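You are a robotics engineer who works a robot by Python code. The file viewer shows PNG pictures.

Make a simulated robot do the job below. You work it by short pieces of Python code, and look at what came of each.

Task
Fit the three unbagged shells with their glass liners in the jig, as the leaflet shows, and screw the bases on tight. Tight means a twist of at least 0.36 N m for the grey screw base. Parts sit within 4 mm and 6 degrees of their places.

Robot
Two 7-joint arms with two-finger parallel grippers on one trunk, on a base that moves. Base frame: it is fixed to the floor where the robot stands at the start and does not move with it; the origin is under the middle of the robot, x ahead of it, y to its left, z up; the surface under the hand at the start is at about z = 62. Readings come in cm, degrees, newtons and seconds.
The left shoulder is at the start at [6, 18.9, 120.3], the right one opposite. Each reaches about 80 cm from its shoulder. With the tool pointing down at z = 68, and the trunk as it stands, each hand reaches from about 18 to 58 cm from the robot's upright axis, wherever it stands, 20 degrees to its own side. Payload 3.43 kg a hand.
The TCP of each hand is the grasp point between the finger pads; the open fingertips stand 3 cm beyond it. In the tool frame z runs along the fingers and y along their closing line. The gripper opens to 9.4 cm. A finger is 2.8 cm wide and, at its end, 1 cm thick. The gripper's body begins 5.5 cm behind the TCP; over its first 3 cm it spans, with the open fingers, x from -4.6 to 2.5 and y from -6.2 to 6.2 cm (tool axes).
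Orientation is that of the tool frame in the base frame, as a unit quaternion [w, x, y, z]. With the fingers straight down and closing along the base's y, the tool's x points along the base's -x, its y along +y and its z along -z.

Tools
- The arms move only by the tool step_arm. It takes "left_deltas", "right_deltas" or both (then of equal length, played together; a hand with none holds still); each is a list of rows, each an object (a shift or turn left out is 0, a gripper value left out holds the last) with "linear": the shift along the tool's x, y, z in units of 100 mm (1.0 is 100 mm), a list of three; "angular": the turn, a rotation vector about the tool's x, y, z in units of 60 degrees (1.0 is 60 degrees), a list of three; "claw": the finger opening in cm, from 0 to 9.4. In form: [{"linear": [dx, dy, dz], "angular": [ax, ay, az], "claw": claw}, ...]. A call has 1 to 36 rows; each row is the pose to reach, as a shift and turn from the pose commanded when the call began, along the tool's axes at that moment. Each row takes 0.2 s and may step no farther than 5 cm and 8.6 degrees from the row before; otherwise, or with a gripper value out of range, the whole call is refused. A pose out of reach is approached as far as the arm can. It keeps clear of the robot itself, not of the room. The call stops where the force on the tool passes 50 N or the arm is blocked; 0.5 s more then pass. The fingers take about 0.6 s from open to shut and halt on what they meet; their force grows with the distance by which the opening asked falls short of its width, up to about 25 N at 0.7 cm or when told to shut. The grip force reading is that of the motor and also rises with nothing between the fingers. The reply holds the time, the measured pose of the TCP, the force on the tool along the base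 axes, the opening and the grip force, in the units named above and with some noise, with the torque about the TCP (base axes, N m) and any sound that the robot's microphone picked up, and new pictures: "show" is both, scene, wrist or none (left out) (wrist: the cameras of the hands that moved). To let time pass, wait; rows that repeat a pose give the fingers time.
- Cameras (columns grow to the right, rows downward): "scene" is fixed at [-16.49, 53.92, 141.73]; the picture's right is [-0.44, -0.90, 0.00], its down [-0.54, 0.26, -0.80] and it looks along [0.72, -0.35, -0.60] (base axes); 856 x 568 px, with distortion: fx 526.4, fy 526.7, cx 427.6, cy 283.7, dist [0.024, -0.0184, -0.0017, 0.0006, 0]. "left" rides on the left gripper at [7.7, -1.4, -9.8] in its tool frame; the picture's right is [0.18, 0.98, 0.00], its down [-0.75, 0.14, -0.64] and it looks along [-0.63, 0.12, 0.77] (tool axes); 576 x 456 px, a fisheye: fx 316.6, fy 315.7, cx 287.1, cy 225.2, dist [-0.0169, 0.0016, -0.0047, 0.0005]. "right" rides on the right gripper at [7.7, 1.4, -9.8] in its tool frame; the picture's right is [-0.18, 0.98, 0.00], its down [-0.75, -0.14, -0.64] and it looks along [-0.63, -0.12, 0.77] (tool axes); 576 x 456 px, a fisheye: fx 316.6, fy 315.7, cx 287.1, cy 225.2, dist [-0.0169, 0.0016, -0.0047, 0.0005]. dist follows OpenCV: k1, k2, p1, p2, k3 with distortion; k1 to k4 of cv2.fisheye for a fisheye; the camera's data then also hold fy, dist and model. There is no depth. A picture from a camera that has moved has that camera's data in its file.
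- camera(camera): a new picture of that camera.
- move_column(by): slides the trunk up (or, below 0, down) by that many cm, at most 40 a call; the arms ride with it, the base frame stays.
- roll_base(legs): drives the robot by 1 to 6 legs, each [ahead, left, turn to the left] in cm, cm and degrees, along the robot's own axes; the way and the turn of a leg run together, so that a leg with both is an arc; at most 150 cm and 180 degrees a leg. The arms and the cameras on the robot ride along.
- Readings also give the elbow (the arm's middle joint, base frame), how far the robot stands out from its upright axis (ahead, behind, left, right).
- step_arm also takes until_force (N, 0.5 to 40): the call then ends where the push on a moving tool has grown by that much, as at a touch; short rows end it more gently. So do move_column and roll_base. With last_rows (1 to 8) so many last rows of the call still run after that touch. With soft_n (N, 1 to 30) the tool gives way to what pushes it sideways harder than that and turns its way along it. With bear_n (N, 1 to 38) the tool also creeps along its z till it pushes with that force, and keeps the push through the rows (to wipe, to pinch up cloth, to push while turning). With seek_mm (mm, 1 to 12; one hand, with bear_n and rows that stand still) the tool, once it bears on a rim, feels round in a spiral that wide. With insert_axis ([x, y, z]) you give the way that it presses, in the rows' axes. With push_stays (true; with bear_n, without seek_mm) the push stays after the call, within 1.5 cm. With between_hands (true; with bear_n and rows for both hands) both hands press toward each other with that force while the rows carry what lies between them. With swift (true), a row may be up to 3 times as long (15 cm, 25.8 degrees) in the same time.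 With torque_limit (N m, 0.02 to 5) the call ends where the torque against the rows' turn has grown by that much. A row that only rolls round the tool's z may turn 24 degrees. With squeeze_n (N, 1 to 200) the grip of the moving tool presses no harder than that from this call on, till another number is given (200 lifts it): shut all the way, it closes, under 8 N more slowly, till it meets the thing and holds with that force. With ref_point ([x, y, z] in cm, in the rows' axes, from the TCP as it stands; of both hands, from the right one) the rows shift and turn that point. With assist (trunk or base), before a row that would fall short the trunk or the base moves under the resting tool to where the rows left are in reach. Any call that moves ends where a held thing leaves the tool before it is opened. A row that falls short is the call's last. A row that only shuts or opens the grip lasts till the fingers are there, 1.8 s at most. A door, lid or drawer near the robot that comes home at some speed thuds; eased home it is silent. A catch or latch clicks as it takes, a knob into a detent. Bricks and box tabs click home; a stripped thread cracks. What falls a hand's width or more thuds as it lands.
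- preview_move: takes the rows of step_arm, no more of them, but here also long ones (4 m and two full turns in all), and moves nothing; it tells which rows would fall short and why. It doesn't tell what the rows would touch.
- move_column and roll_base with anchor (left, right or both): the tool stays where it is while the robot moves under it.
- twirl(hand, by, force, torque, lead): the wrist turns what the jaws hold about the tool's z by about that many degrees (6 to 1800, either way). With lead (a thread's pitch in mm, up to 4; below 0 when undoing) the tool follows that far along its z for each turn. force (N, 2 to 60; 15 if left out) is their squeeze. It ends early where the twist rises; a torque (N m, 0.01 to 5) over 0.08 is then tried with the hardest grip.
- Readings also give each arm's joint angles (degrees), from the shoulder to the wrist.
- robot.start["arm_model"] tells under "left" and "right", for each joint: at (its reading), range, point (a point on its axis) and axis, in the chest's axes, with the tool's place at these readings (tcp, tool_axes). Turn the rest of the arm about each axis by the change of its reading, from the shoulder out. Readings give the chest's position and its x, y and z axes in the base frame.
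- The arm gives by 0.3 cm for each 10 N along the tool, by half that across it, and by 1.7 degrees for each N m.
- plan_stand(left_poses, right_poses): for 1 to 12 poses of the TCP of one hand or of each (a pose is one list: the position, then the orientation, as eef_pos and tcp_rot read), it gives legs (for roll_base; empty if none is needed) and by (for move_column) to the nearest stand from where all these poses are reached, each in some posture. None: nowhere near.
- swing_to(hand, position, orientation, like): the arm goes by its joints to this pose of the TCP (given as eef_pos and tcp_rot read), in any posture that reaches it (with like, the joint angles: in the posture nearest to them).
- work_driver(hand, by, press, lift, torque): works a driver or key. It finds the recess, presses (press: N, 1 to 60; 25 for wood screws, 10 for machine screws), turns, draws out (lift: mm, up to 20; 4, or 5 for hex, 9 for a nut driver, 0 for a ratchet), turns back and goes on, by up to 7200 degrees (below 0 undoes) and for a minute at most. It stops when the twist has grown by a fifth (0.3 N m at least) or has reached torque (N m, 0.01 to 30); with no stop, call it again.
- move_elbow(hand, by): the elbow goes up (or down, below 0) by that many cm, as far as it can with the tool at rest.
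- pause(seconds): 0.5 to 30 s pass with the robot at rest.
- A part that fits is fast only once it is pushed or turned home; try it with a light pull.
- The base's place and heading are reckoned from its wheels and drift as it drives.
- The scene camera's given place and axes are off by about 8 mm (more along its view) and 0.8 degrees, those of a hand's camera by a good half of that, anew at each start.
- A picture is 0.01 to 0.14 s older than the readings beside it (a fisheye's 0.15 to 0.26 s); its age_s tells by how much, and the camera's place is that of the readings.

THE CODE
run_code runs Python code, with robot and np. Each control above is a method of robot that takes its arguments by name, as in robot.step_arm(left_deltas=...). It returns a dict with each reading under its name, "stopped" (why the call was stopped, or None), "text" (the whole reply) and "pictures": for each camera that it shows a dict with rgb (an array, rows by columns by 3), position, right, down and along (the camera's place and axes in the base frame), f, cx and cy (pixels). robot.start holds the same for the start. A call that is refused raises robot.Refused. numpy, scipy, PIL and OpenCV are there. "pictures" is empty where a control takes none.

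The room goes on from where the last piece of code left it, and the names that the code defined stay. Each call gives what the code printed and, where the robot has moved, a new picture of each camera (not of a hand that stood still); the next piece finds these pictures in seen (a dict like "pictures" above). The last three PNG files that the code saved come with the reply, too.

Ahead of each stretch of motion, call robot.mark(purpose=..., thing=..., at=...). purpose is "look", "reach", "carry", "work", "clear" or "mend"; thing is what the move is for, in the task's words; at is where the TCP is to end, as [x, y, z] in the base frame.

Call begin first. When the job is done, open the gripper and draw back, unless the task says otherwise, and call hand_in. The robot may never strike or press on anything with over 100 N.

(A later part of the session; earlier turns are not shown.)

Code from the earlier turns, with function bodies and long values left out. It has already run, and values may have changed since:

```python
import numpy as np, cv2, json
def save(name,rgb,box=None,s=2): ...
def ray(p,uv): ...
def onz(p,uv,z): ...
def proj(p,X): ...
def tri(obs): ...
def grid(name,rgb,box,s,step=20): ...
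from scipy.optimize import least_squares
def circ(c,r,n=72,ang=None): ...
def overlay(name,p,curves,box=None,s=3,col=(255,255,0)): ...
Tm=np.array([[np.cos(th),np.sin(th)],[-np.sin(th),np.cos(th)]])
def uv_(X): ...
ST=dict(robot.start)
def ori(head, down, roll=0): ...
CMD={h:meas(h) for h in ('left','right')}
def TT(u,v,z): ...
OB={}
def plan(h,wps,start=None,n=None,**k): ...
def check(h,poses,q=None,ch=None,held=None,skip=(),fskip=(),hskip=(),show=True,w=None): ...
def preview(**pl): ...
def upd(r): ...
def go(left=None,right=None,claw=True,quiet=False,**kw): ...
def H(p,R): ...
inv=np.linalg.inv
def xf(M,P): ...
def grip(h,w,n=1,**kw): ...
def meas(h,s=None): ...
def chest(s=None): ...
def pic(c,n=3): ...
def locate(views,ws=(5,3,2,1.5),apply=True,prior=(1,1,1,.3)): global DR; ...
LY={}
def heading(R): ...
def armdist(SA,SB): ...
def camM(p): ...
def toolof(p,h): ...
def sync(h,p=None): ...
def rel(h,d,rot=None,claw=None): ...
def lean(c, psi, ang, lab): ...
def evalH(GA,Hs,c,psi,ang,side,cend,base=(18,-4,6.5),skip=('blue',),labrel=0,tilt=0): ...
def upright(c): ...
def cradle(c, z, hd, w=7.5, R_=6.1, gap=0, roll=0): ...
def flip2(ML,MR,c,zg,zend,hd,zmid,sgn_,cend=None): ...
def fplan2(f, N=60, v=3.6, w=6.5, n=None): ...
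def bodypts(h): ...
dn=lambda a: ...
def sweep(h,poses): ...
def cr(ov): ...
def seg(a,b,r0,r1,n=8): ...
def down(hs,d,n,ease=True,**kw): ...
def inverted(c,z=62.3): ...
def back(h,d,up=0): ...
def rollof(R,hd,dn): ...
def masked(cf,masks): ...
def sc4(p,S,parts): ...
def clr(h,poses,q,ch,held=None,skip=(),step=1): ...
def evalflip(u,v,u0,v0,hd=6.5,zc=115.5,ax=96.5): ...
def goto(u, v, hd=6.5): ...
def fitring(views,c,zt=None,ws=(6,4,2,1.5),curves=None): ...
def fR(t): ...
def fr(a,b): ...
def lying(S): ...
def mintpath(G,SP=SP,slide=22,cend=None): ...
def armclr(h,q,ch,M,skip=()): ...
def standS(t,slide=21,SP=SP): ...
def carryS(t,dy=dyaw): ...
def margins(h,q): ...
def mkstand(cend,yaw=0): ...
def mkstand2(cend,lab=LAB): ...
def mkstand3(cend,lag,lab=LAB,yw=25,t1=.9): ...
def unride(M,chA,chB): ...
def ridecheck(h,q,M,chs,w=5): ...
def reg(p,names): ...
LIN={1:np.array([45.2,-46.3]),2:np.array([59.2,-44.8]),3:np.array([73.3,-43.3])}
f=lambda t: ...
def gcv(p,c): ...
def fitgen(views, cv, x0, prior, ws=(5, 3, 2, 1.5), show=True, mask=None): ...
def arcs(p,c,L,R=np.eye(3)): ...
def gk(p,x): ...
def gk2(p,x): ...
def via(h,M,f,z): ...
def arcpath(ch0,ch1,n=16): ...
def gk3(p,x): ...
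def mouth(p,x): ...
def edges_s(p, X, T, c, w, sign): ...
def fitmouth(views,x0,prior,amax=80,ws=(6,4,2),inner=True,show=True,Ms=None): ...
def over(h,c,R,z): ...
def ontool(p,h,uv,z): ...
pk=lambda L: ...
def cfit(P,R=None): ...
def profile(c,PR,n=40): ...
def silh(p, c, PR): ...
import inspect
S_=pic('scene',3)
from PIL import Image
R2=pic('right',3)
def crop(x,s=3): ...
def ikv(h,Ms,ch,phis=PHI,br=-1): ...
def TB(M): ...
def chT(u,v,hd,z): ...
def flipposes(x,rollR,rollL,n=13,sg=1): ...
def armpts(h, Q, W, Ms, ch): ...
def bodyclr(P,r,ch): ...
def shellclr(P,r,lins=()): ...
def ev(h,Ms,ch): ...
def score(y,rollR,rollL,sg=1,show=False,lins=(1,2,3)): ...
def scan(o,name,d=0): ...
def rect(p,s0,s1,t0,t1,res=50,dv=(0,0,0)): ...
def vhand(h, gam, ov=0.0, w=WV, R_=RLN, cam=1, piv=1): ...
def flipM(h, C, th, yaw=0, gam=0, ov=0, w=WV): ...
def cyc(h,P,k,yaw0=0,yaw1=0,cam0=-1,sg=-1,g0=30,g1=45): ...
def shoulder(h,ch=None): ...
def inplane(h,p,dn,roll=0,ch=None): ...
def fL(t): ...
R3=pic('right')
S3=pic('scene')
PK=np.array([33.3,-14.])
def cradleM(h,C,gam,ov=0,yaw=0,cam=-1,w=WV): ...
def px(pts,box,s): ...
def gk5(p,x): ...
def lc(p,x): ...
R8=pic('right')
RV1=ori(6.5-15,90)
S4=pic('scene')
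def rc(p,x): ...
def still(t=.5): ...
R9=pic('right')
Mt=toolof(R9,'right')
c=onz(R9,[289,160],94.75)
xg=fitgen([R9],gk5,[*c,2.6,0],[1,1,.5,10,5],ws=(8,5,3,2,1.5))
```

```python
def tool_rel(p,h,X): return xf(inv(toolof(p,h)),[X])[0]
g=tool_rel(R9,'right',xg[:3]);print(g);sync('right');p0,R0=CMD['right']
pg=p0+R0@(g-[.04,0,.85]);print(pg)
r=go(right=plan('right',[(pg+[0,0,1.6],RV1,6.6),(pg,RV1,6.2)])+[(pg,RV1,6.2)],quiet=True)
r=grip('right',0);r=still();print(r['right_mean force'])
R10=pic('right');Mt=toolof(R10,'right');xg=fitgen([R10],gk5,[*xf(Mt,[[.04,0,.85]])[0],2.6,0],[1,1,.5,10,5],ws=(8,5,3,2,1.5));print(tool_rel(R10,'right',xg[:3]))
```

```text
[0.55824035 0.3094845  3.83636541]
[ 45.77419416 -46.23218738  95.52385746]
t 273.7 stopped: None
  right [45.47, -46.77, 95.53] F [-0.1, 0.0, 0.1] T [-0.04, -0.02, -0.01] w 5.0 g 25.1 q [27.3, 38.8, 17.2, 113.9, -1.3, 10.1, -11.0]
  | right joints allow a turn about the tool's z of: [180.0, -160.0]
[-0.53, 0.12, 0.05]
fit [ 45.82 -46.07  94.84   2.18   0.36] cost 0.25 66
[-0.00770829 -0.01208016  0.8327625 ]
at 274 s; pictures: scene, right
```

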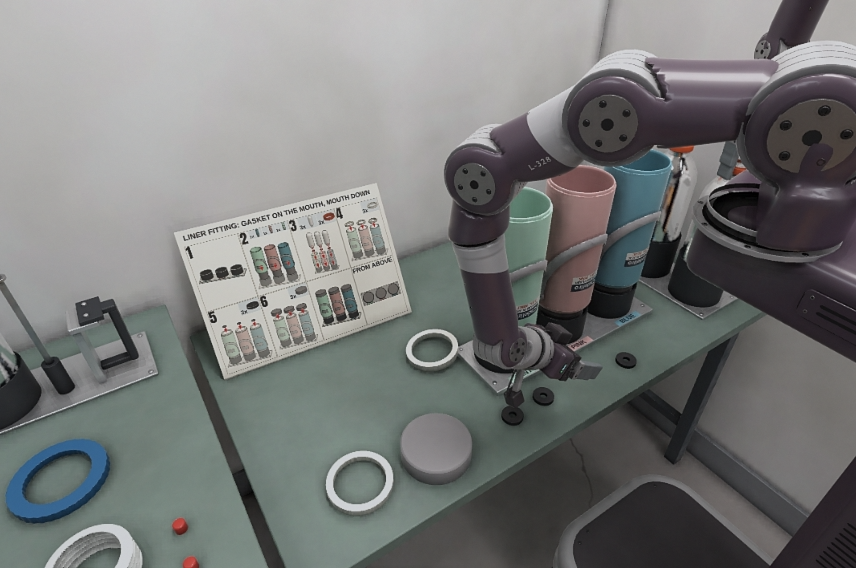

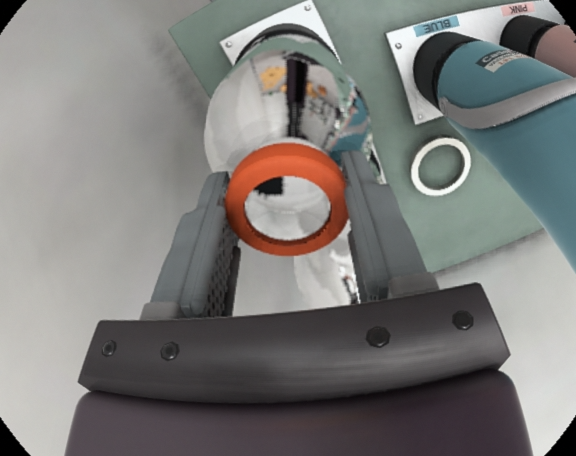

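```python
def linerpts(top=0,L=32.3):
    # along +z from the gasket's face
    pr=[(0,2.6),(2.3,2.6),(4,3.9),(6,4.9),(8,5.35)]+[(z,5.35) for z in np.arange(10,L-5.3,3)]+[(L-5.35+5.35*np.sin(a),5.35*np.cos(a)+.01) for a in np.radians([0,20,40,60,90])]
    return np.vstack([circ((0,0,top+z),r,12) for z,r in pr])
HL=linerpts(.83);RV0=ori(6.5,90)
for k in ('lin1',): OB.pop(k,None)
p0,R0=CMD['right']
def carry1(p0,R0,zend=98.5,vend=-14.8,via=()):
    up=[(p0+[0,0,z],R0,0) for z in (5,8.5)]
    return plan('right',up+list(via)+[(TT(39,-48.6,106),ori(6.5-12,90),0),(TT(34.5,-40,105.5),ori(6.5-8,90),0),(TT(33,-28,102),ori(6.5-3,90),0),(TT(PK[0],vend,zend),RV0,0)],v=2.6,w=4)
PRa=carry1(p0,R0);check('right',PRa[4:],held=HL,w=5.1);check('right',PRa,w=5.1);preview(right=PRa)
P=np.array([a[0] for a in PRa]);print(np.c_[P[:,:2]@Tm.T,P[:,2]].round(1).tolist());print(np.abs(np.diff(np.vstack([p0,p0,P,P[-1]]),2,axis=0)).max(0)/.04/981)
SL=sweep('left',[(*CMD['left'],7.5)]*len(PRa));print(armdist(sweep('right',PRa),SL))
```

```text
right n 17 ikerr 0.01 qend [-43.  31.  18. 120.  -0.  10.  43.] qmin [-43.  13.  11. 120.  -0.   5. -13.] qmax [ 26.  31.  20. 139.   0.  24.  43.] 
    [(('held', 'rack1'), (1.2, 0)), (('held', 'table'), (2.8, 16)), (('held', 'pinkJ'), (3.2, 16)), (('held', 'lin2'), (3.4, 0)), (('held', 'blueJ'), (3.4, 8))]
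right n 21 ikerr 0.01 qend [-43.  31.  18. 120.  -0.  10.  43.] qmin [-43.  13.  11. 114.  -0.   5. -13.] qmax [ 28.  38.  20. 139.   0.  24.  43.] 
    [(('body', 'wallR'), (6.1, 0)), (('body', 'pinkJ'), (7.6, 20)), (('fing', 'pinkJ'), (7.9, 20)), (('fing', 'blueJ'), (7.9, 11)), (('fing', 'lin2'), (8.0, 0))]
every row is in reach
[[40.2, -51.1, 96.3], [40.2, -51.1, 98.2], [40.2, -51.1, 100.7], [40.2, -51.1, 103.2], [39.8, -50.2, 105.3], [38.7, -48.1, 106.0], [37.4, -45.9, 105.9], [36.1, -43.7, 105.8], [35.0, -41.5, 105.6], [34.3, -39.1, 105.4], [33.8, -36.7, 104.8], [33.4, -34.3, 104.1], [33.2, -31.9, 103.3], [33.0, -29.5, 102.5], [33.0, -27.1, 101.7], [32.9, -24.7, 101.1], [32.9, -22.2, 100.4], [33.0, -19.8, 99.8], [33.1, -17.3, 99.1], [33.2, -15.6, 98.7], [33.3, -14.8, 98.5]]
[0.01921653 0.02876891 0.03681279]
15.02144502465367
at 274 s; pictures: scene
```

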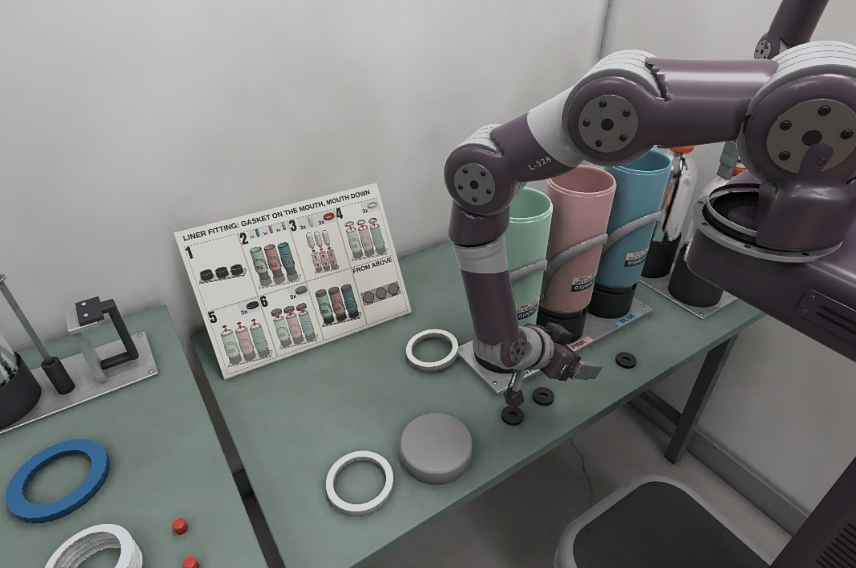

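```python
robot.mark(purpose='carry',thing='glass liner 1',at=[float(a) for a in PRa[-1][0]])
r=go(right=PRa,claw=False);r=still();print(r['right_mean force'],r['left_mean force'])
L5_=pic('left',5);S5=pic('scene',5);R11=pic('right')
save('a.png',L5_['rgb'][::-1,::-1],(140,130,440,456),3.5);save('b.png',S5['rgb'],(540,130,760,400),4)
```

```text
t 279.4 stopped: None
  right [34.79, -11.2, 98.62] F [-0.1, 0.9, 0.1] T [0.03, 0.01, 0.01] w 5.0 g 24.8 q [-43.1, 28.9, 20.8, 119.2, -0.6, 11.2, 43.5]
  | right joints allow a turn about the tool's z of: [130.0, -210.0]
  | heard: pop
[0.24, -0.31, -0.4] [-0.16, 1.84, 0.1]
at 280 s; pictures: scene, right, a.png, b.png
```

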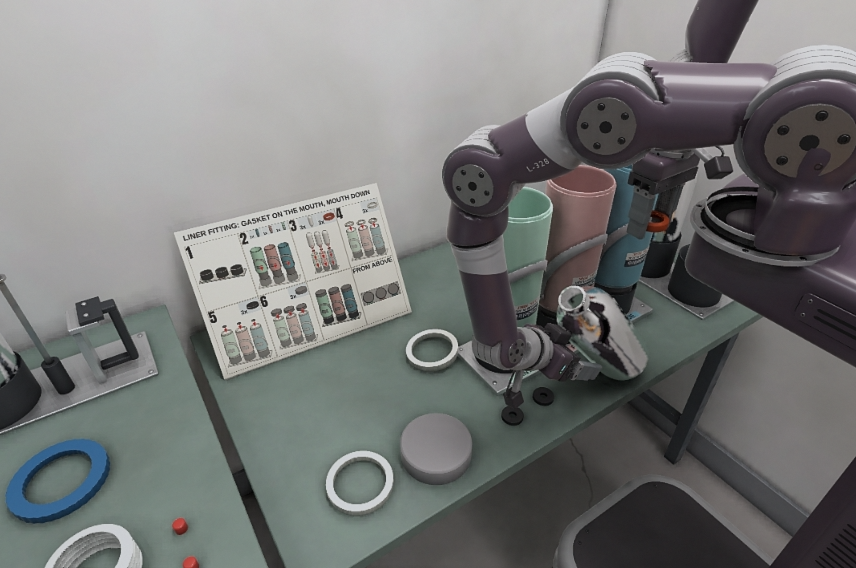

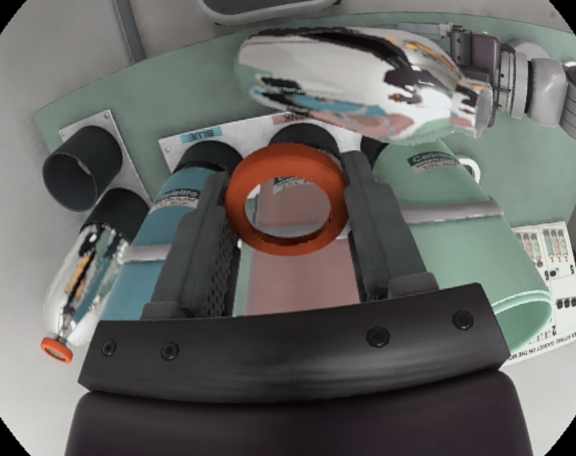

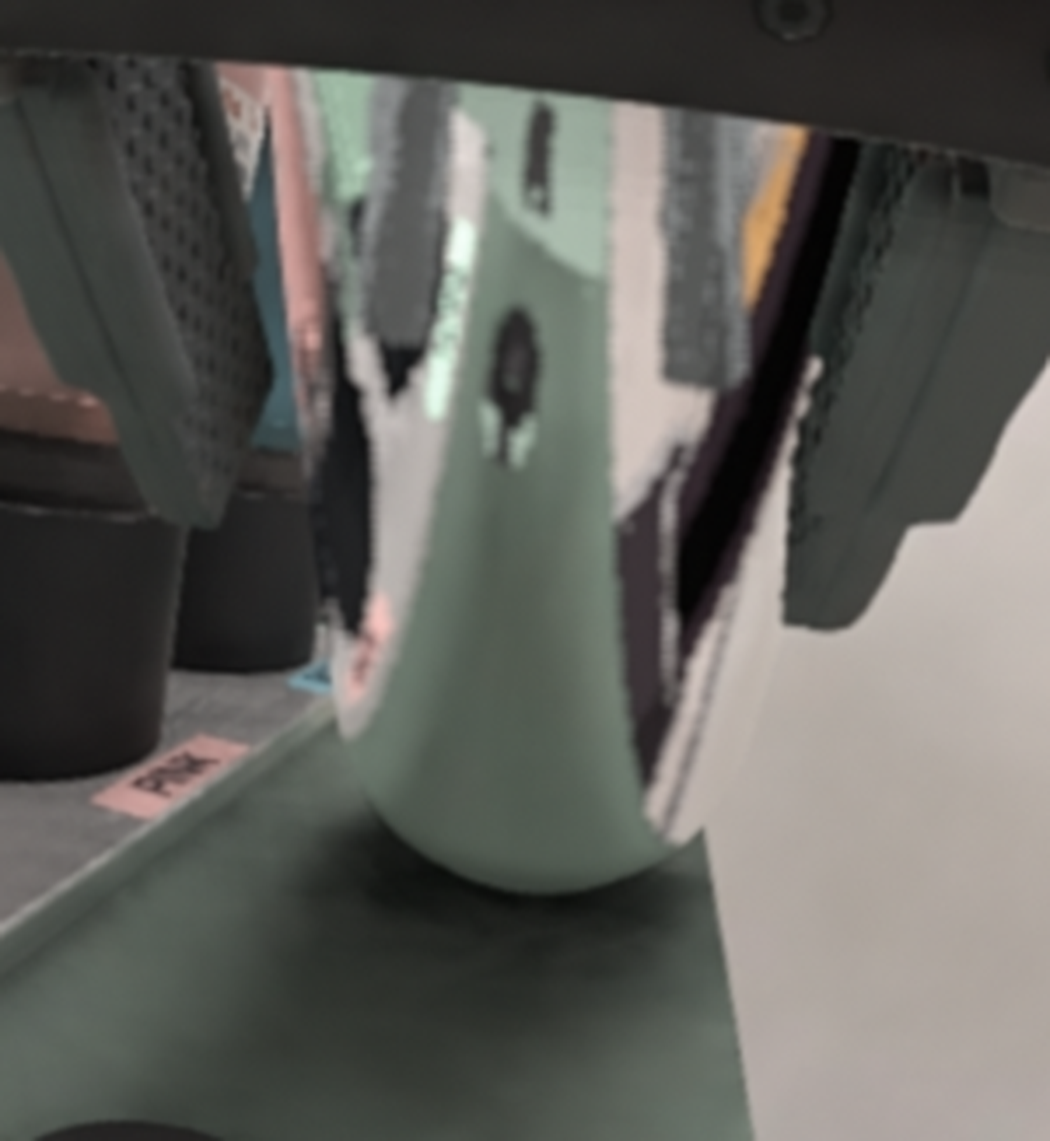

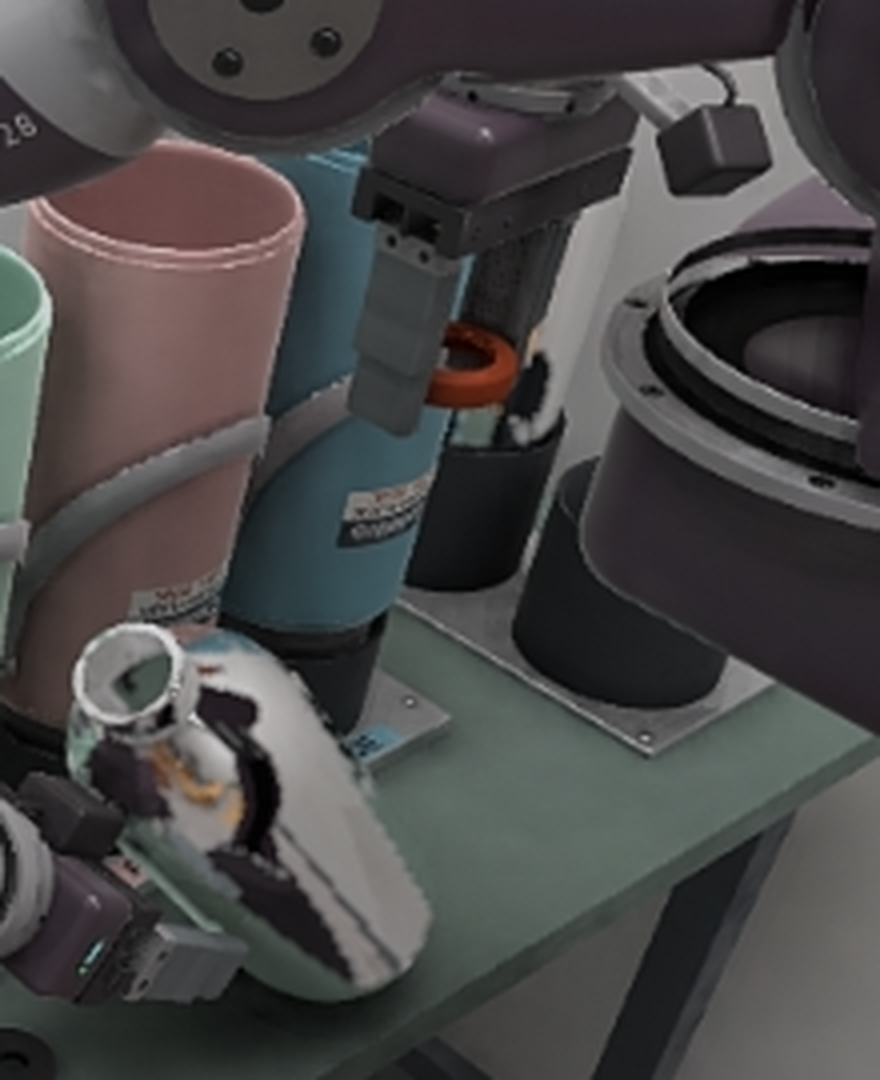

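```python
print(ST['clock']);S6=pic('scene',6);L6_=pic('left',6);R12=pic('right',6)
print(np.abs(S6['rgb'].astype(float)-S5['rgb'])[270:390,550:660].mean(),np.abs(S6['rgb'].astype(float)-S5['rgb'])[400:500,300:400].mean())
grid('a.png',R12,(220,0,576,170),5,20) if False else None
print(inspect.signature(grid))
save('a.png',R12['rgb'],(220,0,576,170),5);save('b.png',S6['rgb'],(520,270,680,400),8);save('c.png',L6_['rgb'],None,2)
```

```text
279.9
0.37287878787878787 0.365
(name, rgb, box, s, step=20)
at 280 s; pictures: a.png, b.png, c.png
```

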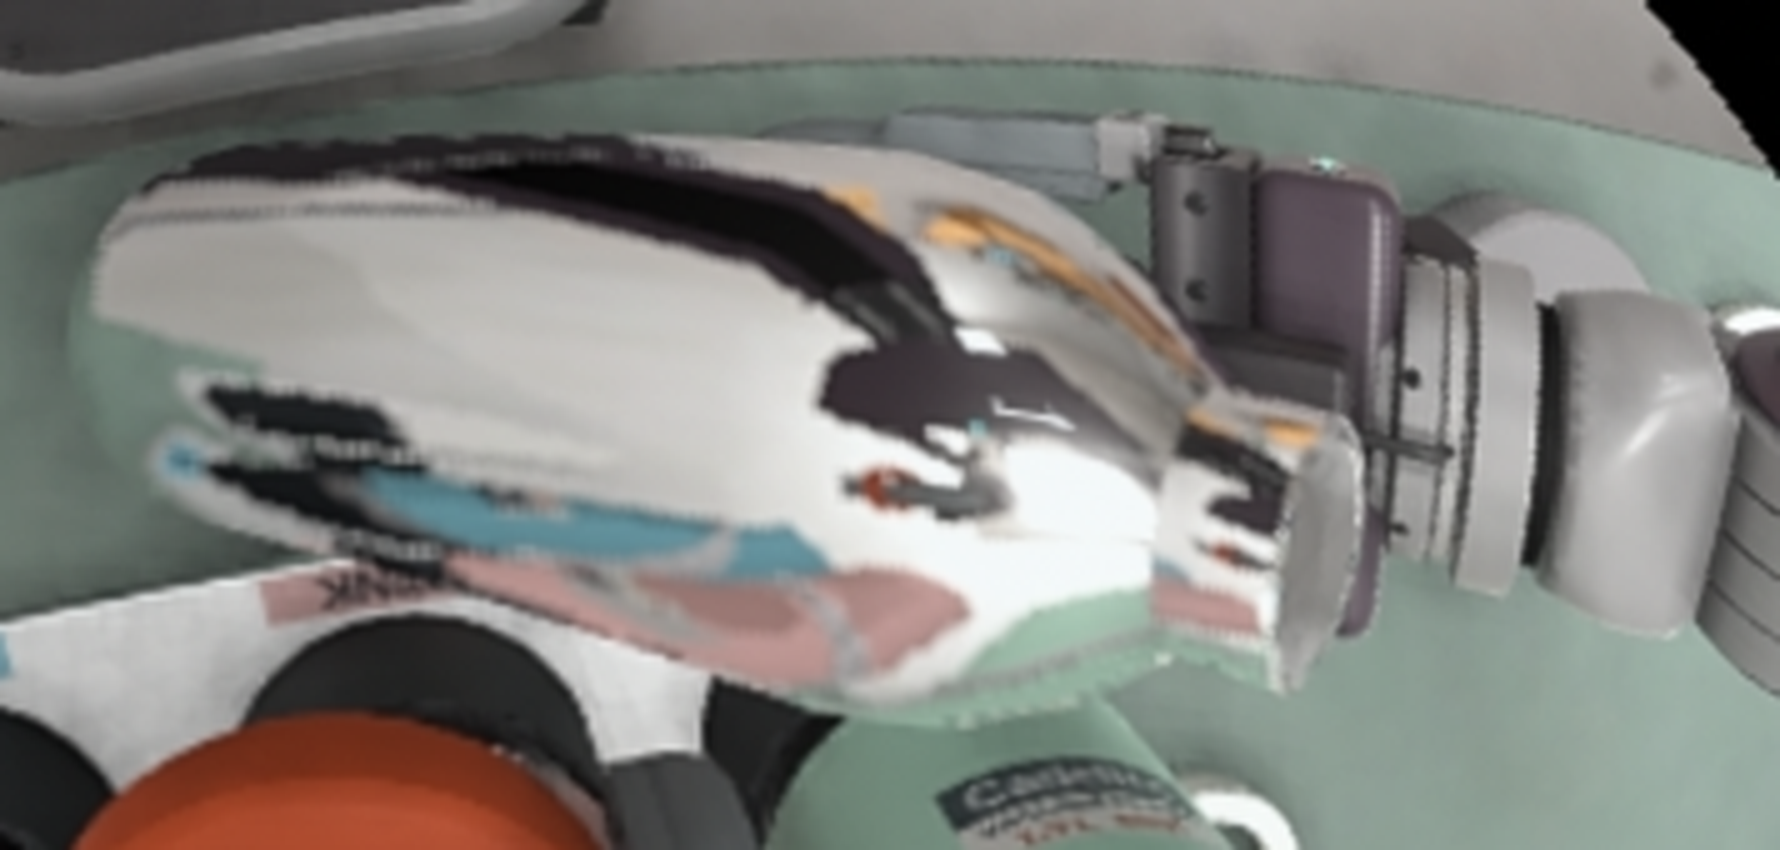

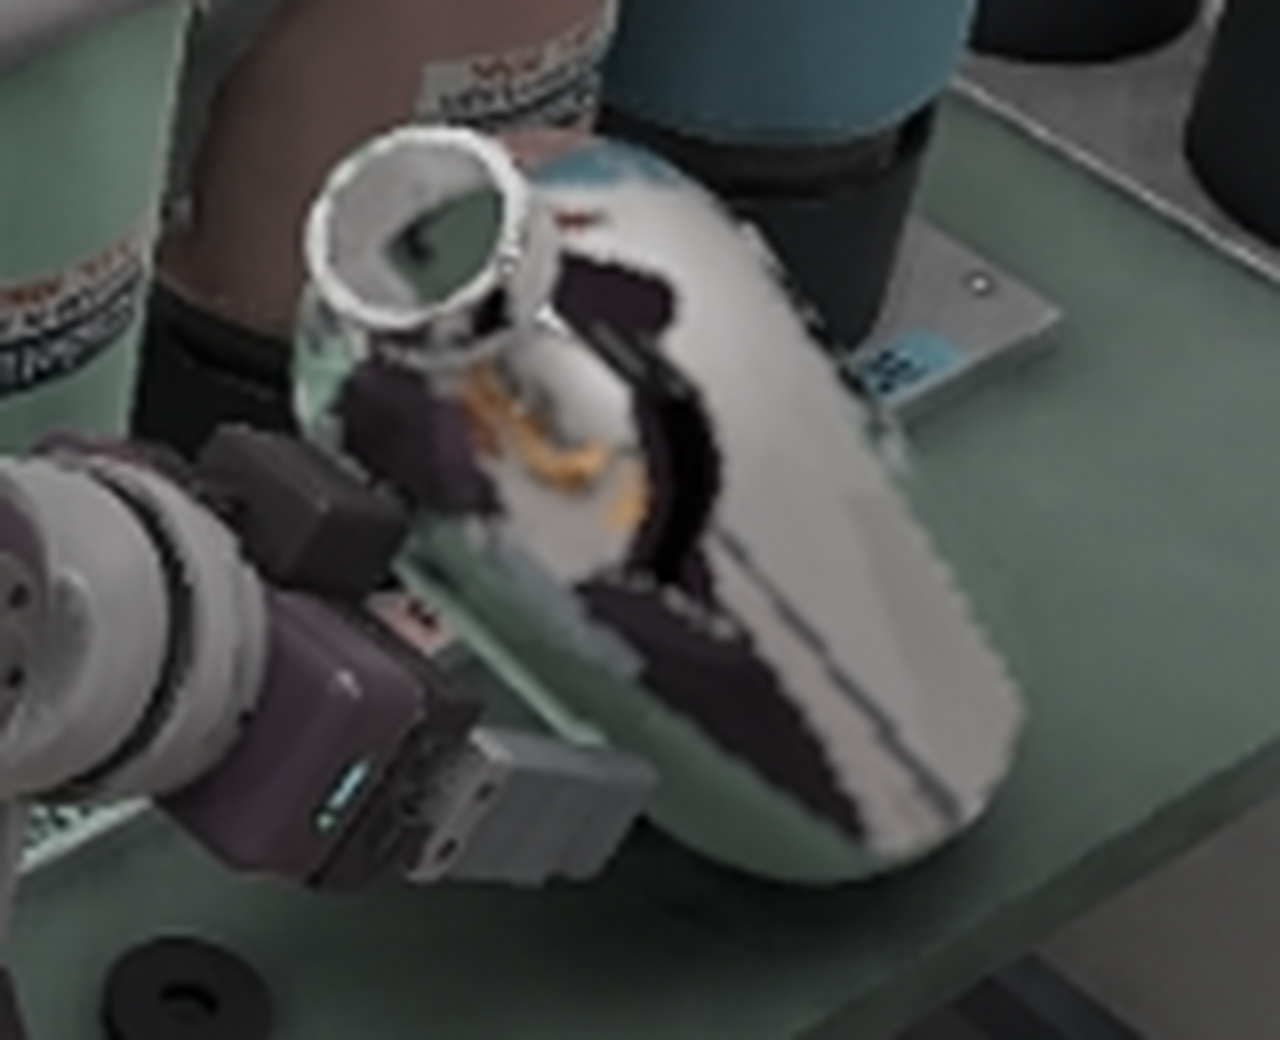

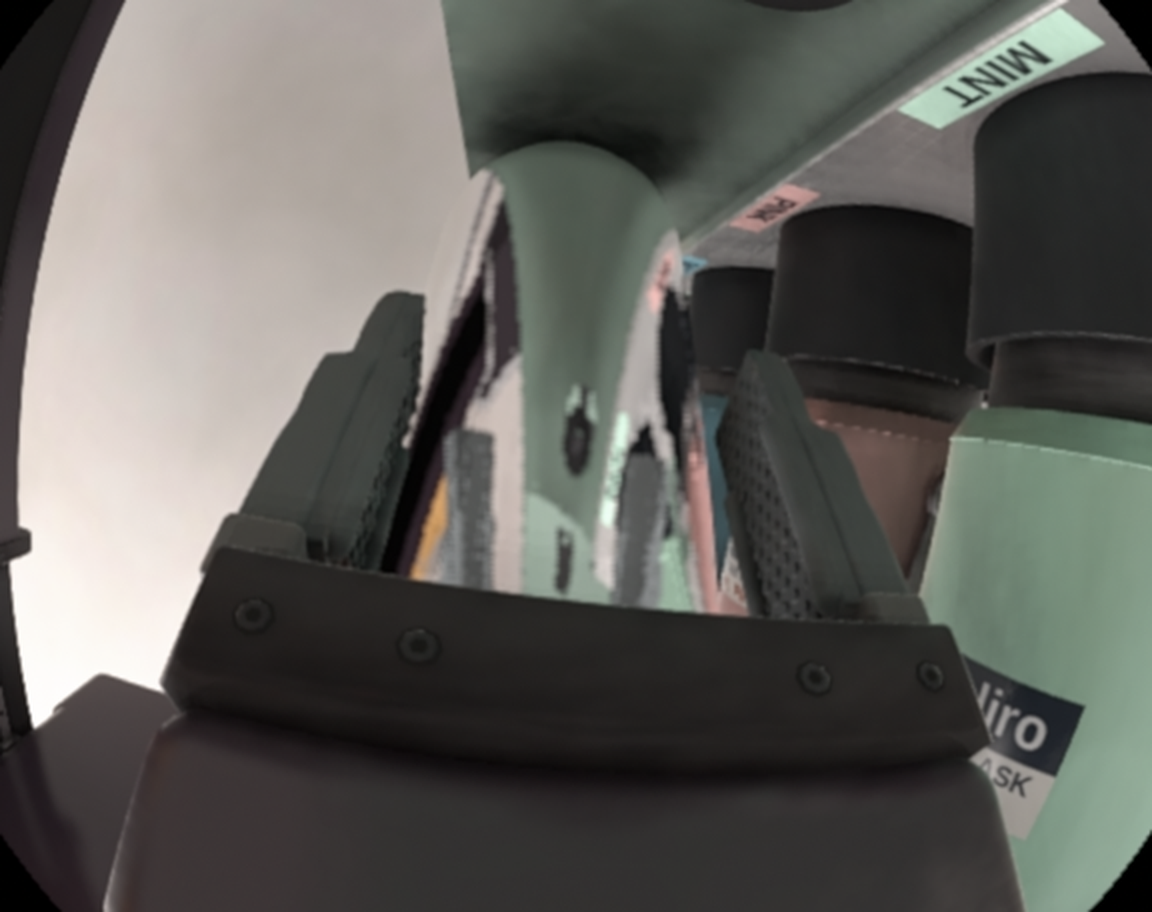

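```python
u_s=px([(420,228)],(520,270),8)[0];u_r=px([(1318,555)],(220,0),5)[0]
Xm,e=tri([(S6,u_s),(R12,u_r)]);print('mouth',Xm.round(2),uv_(Xm),e)
d_s=px([(850,715)],(520,270),8)[0];d_r=px([(250,345)],(220,0),5)[0];d_l=px([(562,262)],(0,0),2)[0]
Xd,e=tri([(S6,d_s),(R12,d_r),(L6_,d_l)]);print('dome c',Xd.round(2),uv_(Xd),e,np.linalg.norm(Xm-Xd))
def frameZ(a):
    a=np.array(a,float)/np.linalg.norm(a);x=np.cross([1,0,0],a);x/=np.linalg.norm(x);return np.c_[np.cross(x,a)*-1*-1 if False else np.cross(x,a),x,a]
def silg(p,O,a,prof,step=.8):
    # outline of a surface of revolution: origin O, axis a, prof (s,r)
    R=frameZ(a);R[:,0]=np.cross(R[:,1],R[:,2]);o=R.T@(p['position']-O);a0=np.arctan2(o[1],o[0]);X=[];T=[];prof=np.array(prof,float)
    for (z0,r0),(z1,r1) in zip(prof[:-1],prof[1:]):
        k=(r1-r0)/(z1-z0);n=max(1,int(round(np.hypot(z1-z0,r1-r0)/step)))
        for f in (np.arange(n)+.5)/n:
            z=z0+f*(z1-z0);r=r0+f*(r1-r0);q=np.clip((r+k*(o[2]-z))/np.hypot(o[0],o[1]),-1,1)
            for s_ in (-1,1): b=a0+s_*np.arccos(q);X.append([r*np.cos(b),r*np.sin(b),z]);T.append([k*np.cos(b),k*np.sin(b),1] if abs(q)<1 else [0,0,0])
    X=np.array(X);T=np.array(T);return X@R.T+O,T@R.T
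def lprof(R_=5.3,hd=5.3,L=30.5):
    return [(hd*(1-np.sin(t)),R_*np.cos(t)) for t in np.radians([89,75,60,45,30,15,0])]+[(L-9.3,R_),(L-7.3,R_-.25),(L-5.3,R_-1.0),(L-3.8,R_-1.9),(L-2.7,2.5),(L-2.3,2.25),(L,2.2)]
a=(Xm-Xd)/np.linalg.norm(Xm-Xd);print(a,np.degrees(np.arccos(a[2])));Lq=np.linalg.norm(Xm-Xd)+5.3;O=Xd-5.3*a
for p,nm,box,s in ((R12,'a.png',(220,0,576,170),5),(S6,'b.png',(520,270,680,400),8),(L6_,'c.png',(180,40,400,320),4)):
    overlay(nm,p,[silg(p,O,a,lprof(L=Lq),.4)[0]],box=box,s=s)
```

```text
mouth [33.35  3.77 88.06] [33.6 -0. ] [array([0.2, 0.2]), array([0.2, 0.6])]
dome c [ 34.45 -13.4   66.74] [ 32.7 -17.2] [array([-3.5, -3.7]), array([-1.7, -2.5]), array([-4.8, -4.3])] 27.399705202075136
[-0.04036183  0.62693791  0.77802299] 38.92008268213426
at 280 s; pictures: a.png, b.png, c.png
```

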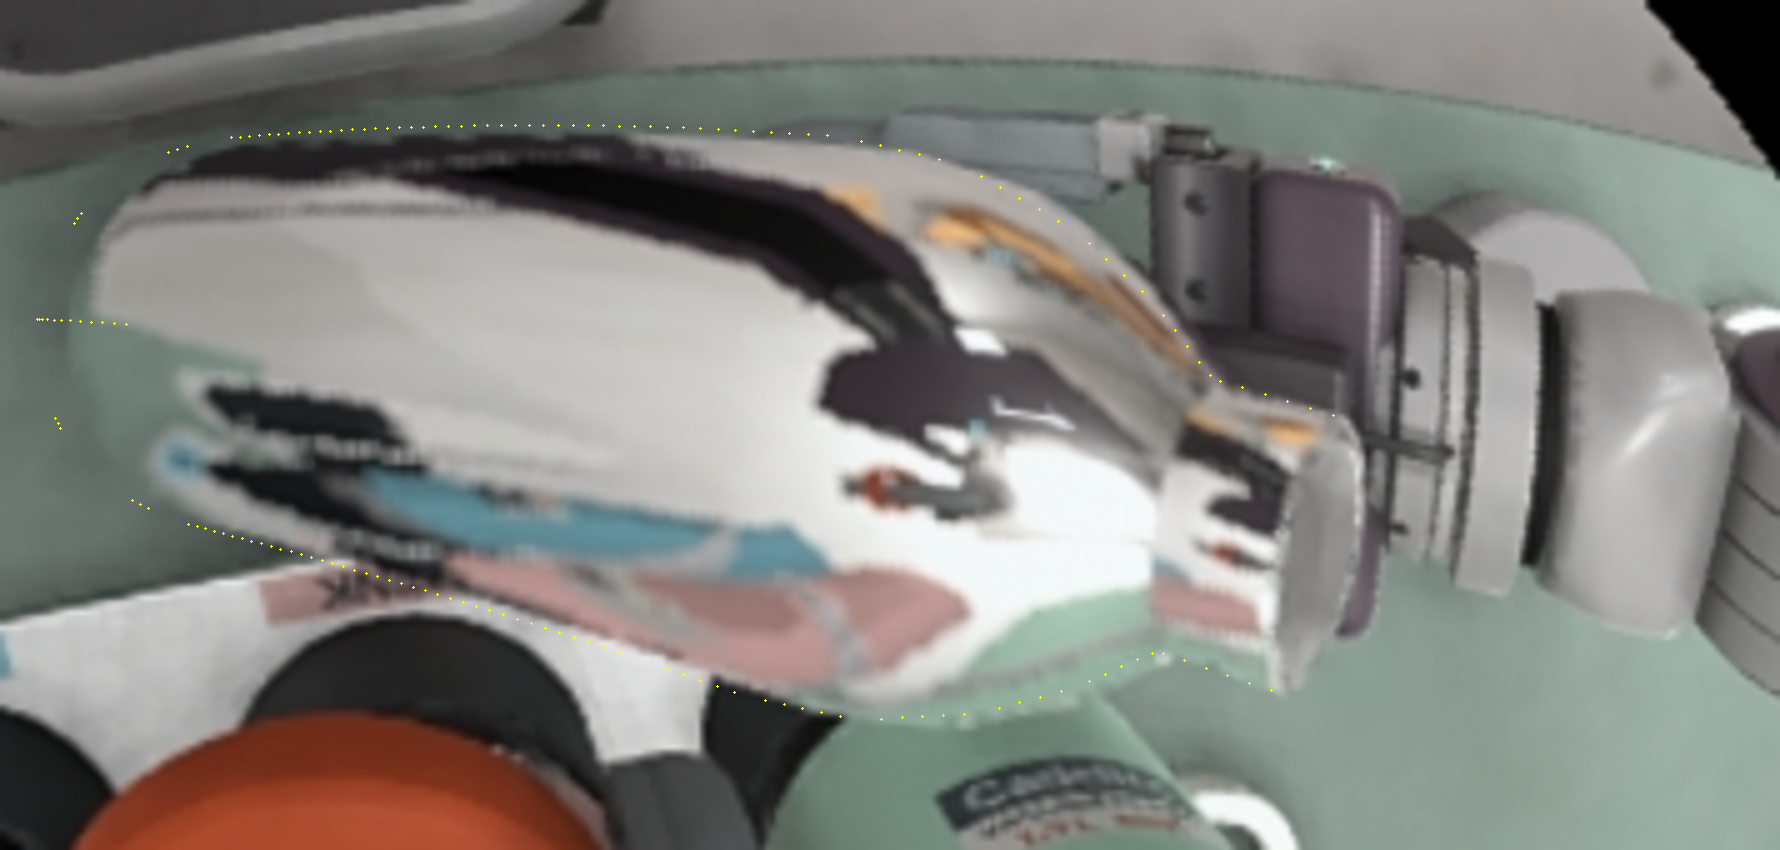

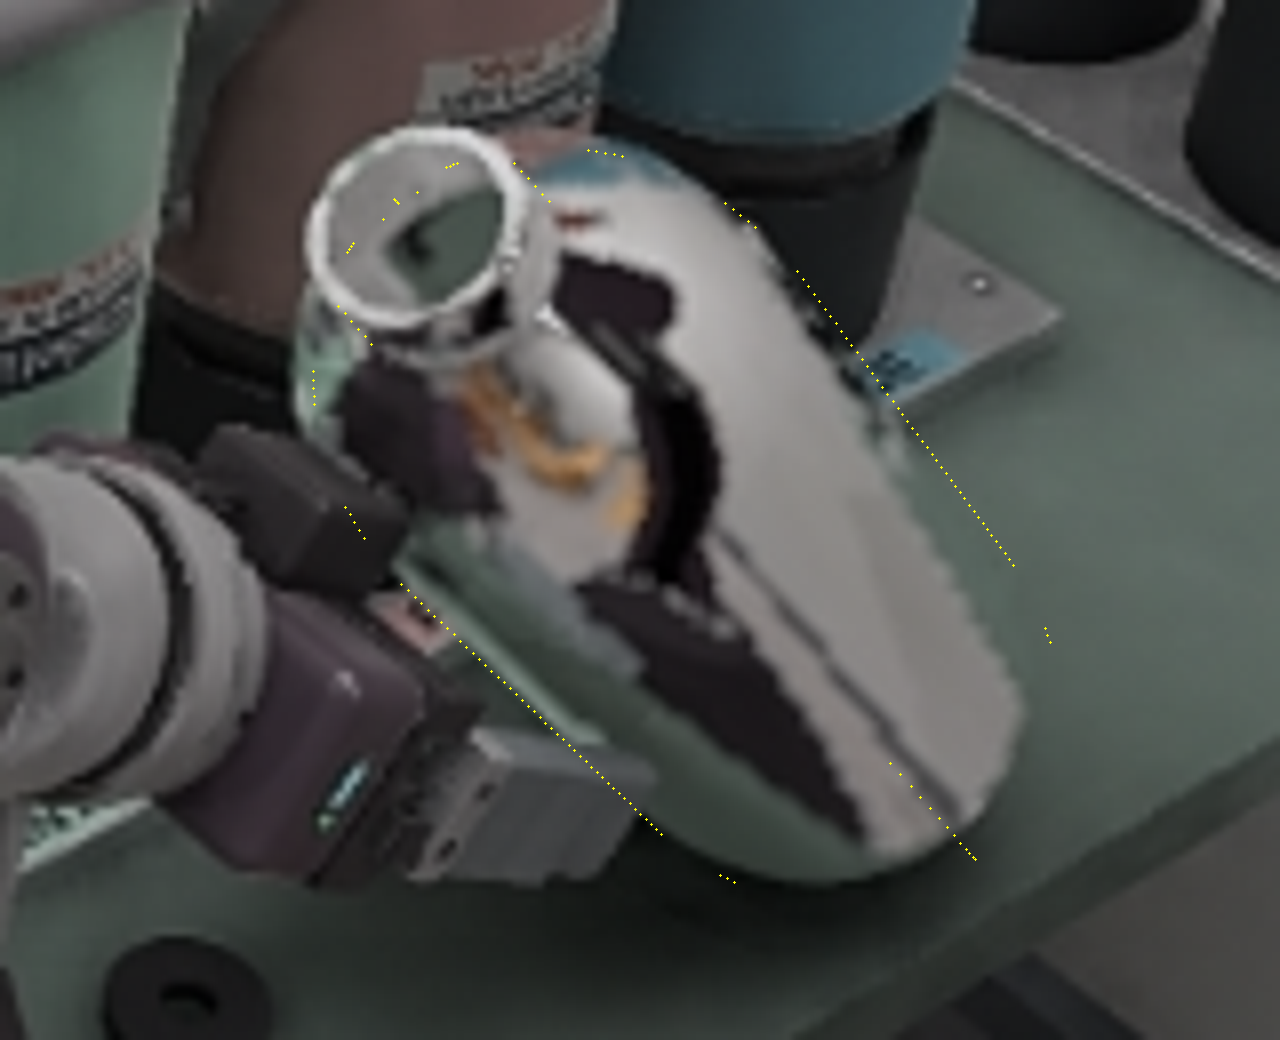

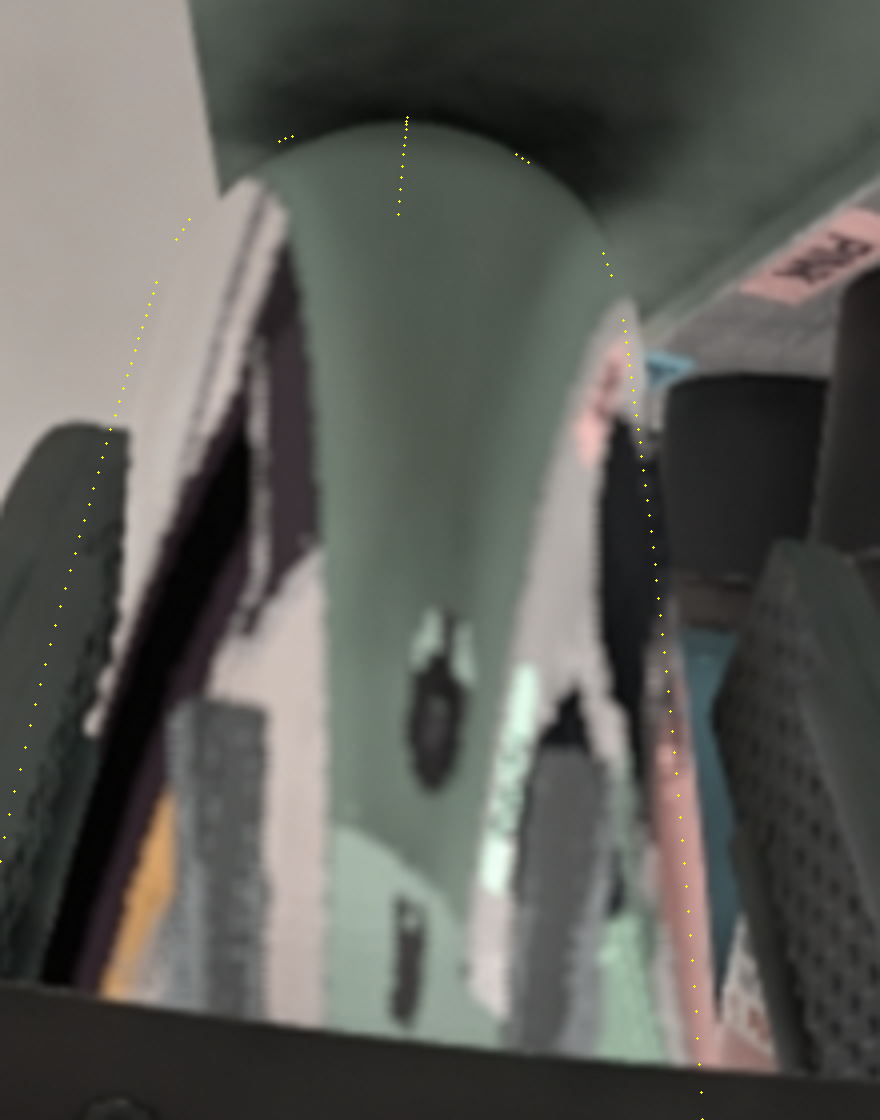

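```python
ptsR=px([(68,345),(80,275),(105,225),(150,180),(215,149),(330,138),(480,133),(640,133),(760,139),(880,148),(960,163),(1040,196),(1110,255),(1170,325),(1205,372),(1240,392),(1300,405),(75,410),(105,462),(170,505),(260,538),(420,588),(560,636),(700,683),(820,714),(930,726),(1020,717),(1090,696),(1130,677),(1200,668),(1260,686)],(220,0),5)
ptsS=px([(690,850),(760,876),(830,884),(900,868),(960,830),(1005,775),(1023,715),(1010,660),(970,595),(910,490),(800,305),(745,225),(690,172),(620,141),(560,131),(292,375),(300,310),(410,582),(480,650),(560,722)],(520,270),8)
ptsL=px([(245,177),(290,147),(350,127),(410,122),(470,131),(530,158),(580,200),(620,265),(645,340),(662,470),(680,640),(700,830),(715,1000)],(180,40),4)
def lprofx(x):
    R_,hd,L,n1,sh,ex=x
    t=np.radians(np.linspace(90,0,16));u=np.linspace(0,1,14)[1:]
    return np.vstack([np.c_[hd*(1-np.sin(t)),R_*np.cos(t)],np.c_[L-n1-sh+sh*u,2.2+(R_-2.2)*(1-u**ex)] if False else np.c_[np.r_[L-n1-sh,L-n1-sh+sh*u],np.r_[R_,2.2+(R_-2.2)*(1-u**ex)]],[[L,2.2]]])
def sd2(S,Rr,prof):
    A=prof[:-1];B=prof[1:];P=np.stack([S,Rr],-1)[...,None,:];d=B-A;t=np.clip(((P-A)*d).sum(-1)/(d*d).sum(-1),0,1);D=np.linalg.norm(P-A-t[...,None]*d,axis=-1).min(-1)
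    ins=(S>0)&(S<prof[-1,0])&(Rr<np.interp(S,prof[:,0],prof[:,1]));return np.where(ins,-D,D)
def silres(p,pts,O,a,prof):
    d=ray(p,pts);o=p['position'];c=O+a*15;t0=(c-o)@d.T;out=None
    for span,n in ((18,37),(1.2,13)):
        t=t0[:,None]+np.linspace(-span,span,n);X=o+d[:,None]*t[...,None]-O;S=X@a;Rr=np.linalg.norm(X-S[...,None]*a,axis=-1);D=sd2(S,Rr,prof);i=D.argmin(1);t0=t[np.arange(len(i)),i];out=D.min(1)
    return out
def unp(x): a=np.array([x[3],x[4],1.]);return x[:3],a/np.linalg.norm(a),lprofx(x[5:11])
def res(x):
    O,a,prof=unp(x);Sx=dict(S6);Sx['position']=S6['position']+x[11]*S6['right']+x[12]*S6['down'];m=O+a*x[7]
    return np.r_[silres(R12,ptsR,O,a,prof)/.07,silres(Sx,ptsS,O,a,prof)/.1,silres(L6_,ptsL,O,a,prof)/.07,(proj(Sx,m)-u_s)/.5,(proj(R12,m)-u_r)/1,x[11:13]/.25]
s=least_squares(res,[*O,a[0]/a[2],a[1]/a[2],5.1,5,31.5,2.3,7,2,0,0],diff_step=None,x_scale=1,loss='soft_l1');xL=s.x;print(xL.round(2),s.cost,np.sqrt(np.diag(np.linalg.inv(s.jac.T@s.jac))).round(2));print(s.fun.round(1))
O,a,prof=unp(xL);print('tilt',np.degrees(np.arccos(a[2])),'az',np.degrees(np.arctan2(a[1],a[0]))-6.5,'apex',uv_(O),O[2],'equator c',uv_(O+a*xL[6]),(O+a*xL[6])[2],'mouth',uv_(O+a*xL[7]),(O+a*xL[7])[2])
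lowest=min((O+a*s_)[2]-r_*np.sqrt(1-a[2]**2) for s_,r_ in prof);print('lowest',lowest)
ML=toolof(L6_,'left');tips=xf(ML,[[sx*1.4,sy*3.73,3] for sx in (-1,1) for sy in (-1,1)]+[[-4.6,0,-7],[-2.6,0,-5.5]])-O;Sx=tips@a;print(Sx.round(2),sd2(Sx,np.linalg.norm(tips-Sx[:,None]*a,axis=1),prof).round(2))
```

```text
[ 34.9  -15.88  62.99  -0.06   0.79   5.26   5.39  31.72   2.24   6.62
   2.34   0.01   0.29] 38.84339008894722 [0.05 0.26 0.33 0.   0.01 0.02 0.78 0.45 0.2  1.06 0.59 0.07 0.07]
[-0.8 -0.4  0.6  1.3  1.4  0.7  0.5  0.6  0.2  0.1  0.6  1.  -0.6 -1.4
 -0.7  0.1  0.8  1.2  1.1 -2.3 -1.6  0.1  1.4  1.4 -0.8 -0.8  0.3  1.2
  1.4  0.8 -0.  -1.3 -1.2 -0.2  0.1  0.1  0.3 -0.4 -3.8 -8.4 -6.1 -2.
 -1.   0.2  0.1 -0.2  0.1 -0.2 -1.8 -2.1 -3.4 -0.5 -0.1 -0.2 -0.1  0.3
  0.2  0.1 -0.6  0.8  0.6  0.2  0.6  1.1 -1.2 -1.4 -1.2  0.4  0.1  1.2]
tilt 38.48392839914439 az 87.79747401975098 apex [ 32.9 -19.7] 62.98679399195362 equator c [ 33.  -16.4] 67.20926319187447 mouth [33.6 -0. ] 87.81648023668987
lowest 61.869104656879266
[17.23 17.38 16.43 16.58 27.8  25.79] [0.76 0.92 3.06 3.19 0.74 1.23]
at 280 s; pictures: none, as the robot has not moved
```

```python
RLN=5.26;LLN=31.72;PROF=lprofx([5.26,5.3,31.72,2.24,6.62,2.34])
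aL=a.copy();OL=O.copy();MOUTH=OL+aL*LLN;LY['lean']=(OL+aL*1.5,OL+aL*25,5.3);LY['leanN']=(OL+aL*25,MOUTH,2.4)
yh=np.cross(aL,[0,0,1.]);yh/=np.linalg.norm(yh)   # level axis across the lean
def neckgrip(rel_pitch,aL=aL,MOUTH=MOUTH,past=1.1,lift=.15):
    # tool leans rel_pitch degrees from square to the axis, toward the mouth end; comes from the upper side
    n=np.cross(yh,aL);n=n*np.sign(n[2]);z=-(n*np.cos(np.radians(rel_pitch))+aL*np.sin(np.radians(rel_pitch)));y=-yh*np.sign(yh[0]);x=np.cross(y,z);R=np.c_[x,y,z]
    # lower corner of the pad (x=+1.4,z=3) lies 'past' beyond the axis, and so low that the pad's edge clears the shoulder
    base=MOUTH-aL*2.24;best_=None
    for h_ in np.arange(-1,1.5,.02):
        p=base+aL*h_-n*past-R@[1.4,0,3];F=xf(H(p,R),[[1.4,2.2,zz] for zz in np.arange(-3,3.01,.1)]+[[xx,2.2,3] for xx in np.arange(-1.4,1.4,.1)])-(MOUTH-aL*LLN)
        S=F@aL;r_=np.linalg.norm(F-S[:,None]*aL,axis=1);m=S<LLN-2.24
        if not m.any() or (r_[m]-np.interp(S[m],PROF[:,0],PROF[:,1])).min()>0: return H(p+aL*lift,R),h_
for rp in (20,30,40):
    M,h_=neckgrip(rp);print(rp,round(h_,2),uv_(M[:3,3]),M[2,3].round(1),M[:3,2].round(2),M[:3,0].round(2))
    m,Q,W=ikv('right',[M],chest(),np.arange(140,205,10.));print('   grip',m.round(0),Q[0,4].round(0))
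    for hd in (10,-10):
        Ms=[H(np.r_[LIN[1],z]-ori(6.5+hd,rp)[:,2]*1.5,ori(6.5+hd,rp)) for z in (93.5,104)];m,Q,W=ikv('right',Ms,chest(),np.arange(100,215,5.));i=m.argmax(1);print('   rack',hd,m.max(1).round(0),Q[0,i[0]].round(0),Q[1,i[1]].round(0),W[0].round(0))
```

```text
20 -0.24 [33.6 -1. ] 88.6 [-0.04  0.52 -0.85] [ 0.06 -0.85 -0.52]
   grip [[-26. -10.   6.  10.  17. -59. -72.]] [-47.  56.  20. 105. -41. -32.  -0.]
   rack 10 [38. 34.] [ 64.  52.  46. 102. -68. -77. -20.] [ 64.  16.  61. 107. -73. -72.  -5.] [ 10. -20. -23.]
   rack -10 [25. 27.] [ 53.  40.  70.  95. -40. -89. -17.] [ 53.  11.  68. 115. -40. -81. -10.] [ 10. -12. -23.]
30 -0.24 [33.6 -0.4] 88.6 [-0.03  0.37 -0.93] [ 0.07 -0.93 -0.37]
   grip [[-13.   3.  -2.  -0. -55. -68. -82.]] [-51.  71. -12. 122. -37. -22.  -0.]
   rack 10 [43. 28.] [ 60.  40.  52. 102. -63. -66. -15.] [ 60.  10.  57. 113. -70. -60.   0.] [ 11. -19. -19.]
   rack -10 [35. 24.] [ 49.  39.  59. 108. -34. -80. -16.] [ 49.   8.  59. 123. -36. -68.  -7.] [ 11. -13. -19.]
40 -0.24 [33.6  0.2] 88.5 [-0.01  0.2  -0.98] [ 0.07 -0.98 -0.2 ]
   grip [[ -4.   2.  -3. -52. -65. -79. -94.]] [-54.  71. -12. 121. -33. -12.  -0.]
   rack 10 [40. 25.] [ 55.  32.  54. 105. -58. -55. -11.] [ 55.   7.  50. 117. -69. -48.   6.] [ 13. -19. -16.]
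   rack -10 [34. 18.] [ 45.  33.  54. 113. -28. -67. -12.] [ 45.   0.  57. 123. -35. -50.   0.] [ 13. -13. -16.]
at 280 s; pictures: none, as the robot has not moved
```

```python
sync('right');p0,R0=CMD['right'];GP=TT(33,-35.5,65.2)
PRa=plan('right',[(TT(32.8,-24,95),RV0,0),(TT(32.8,-33.5,82),RV0,0),(GP+[0,0,4],RV0,0),(GP,RV0,0)],v=4)
check('right',PRa,w=5.1);preview(right=PRa)
robot.mark(purpose='mend',thing='orange gasket (set down to free the hand)',at=[float(x) for x in GP])
r=go(right=PRa+PRa[-1:],claw=False);print(r['left_wrist_force'],r['left_eef_pos'],r['chest position'])
r=grip('right',6.4)
```

```text
Traceback (most recent call last):
  File "code205", line 2, in <module>
    PRa=plan('right',[(TT(32.8,-24,95),RV0,0),(TT(32.8,-33.5,82),RV0,0),(GP+[0,0,4],RV0,0),(GP,RV0,0)],v=4)
  File "code10", line 98, in plan
    return sample(path(p,R,c,wps,**k),n)
  File "code10", line 92, in sample
    n=n or nrows(pa['L']);t=np.clip(np.interp(prof(n)[0]*pa['L'],pa['s'],pa['tt']),0,pa['t'][-1])
           ~~~~~^^^^^^^^^
  File "code10", line 89, in nrows
    while prof(n,ramp)[1]<L: n+=1
          ~~~~^^^^^^^^
TypeError: 'numpy.ndarray' object is not callable
at 280 s; pictures: none, as the robot has not moved
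```

```python
def prof(n,ramp=2.5):
    k=np.arange(n)+.5;w=np.minimum(1,np.minimum(k+.3,n-k+.3)/ramp);return np.cumsum(w)/w.sum(),w.sum()
sync('right');p0,R0=CMD['right'];GP=TT(33,-35.5,65.2)
PRa=plan('right',[(TT(32.8,-24,95),RV0,0),(TT(32.8,-33.5,82),RV0,0),(GP+[0,0,4],RV0,0),(GP,RV0,0)],v=4)
check('right',PRa,w=5.1);preview(right=PRa)
```

```text
right n 13 ikerr 0.02 qend [ -0.  88.  34.  75.  -0. -18.   0.] qmin [-41.  28.  22.  75.  -1. -22.   0.] qmax [ -0.  88.  39. 125.  -0.  10.  42.] 
    [(('fing', 'table'), (-0.4, 12)), (('arm', 'blueJ'), (1.8, 12)), (('body', 'blueJ'), (4.4, 12)), (('body', 'rack1'), (5.0, 12)), (('body', 'cupB'), (5.6, 12))]
every row is in reach
at 280 s; pictures: scene
```

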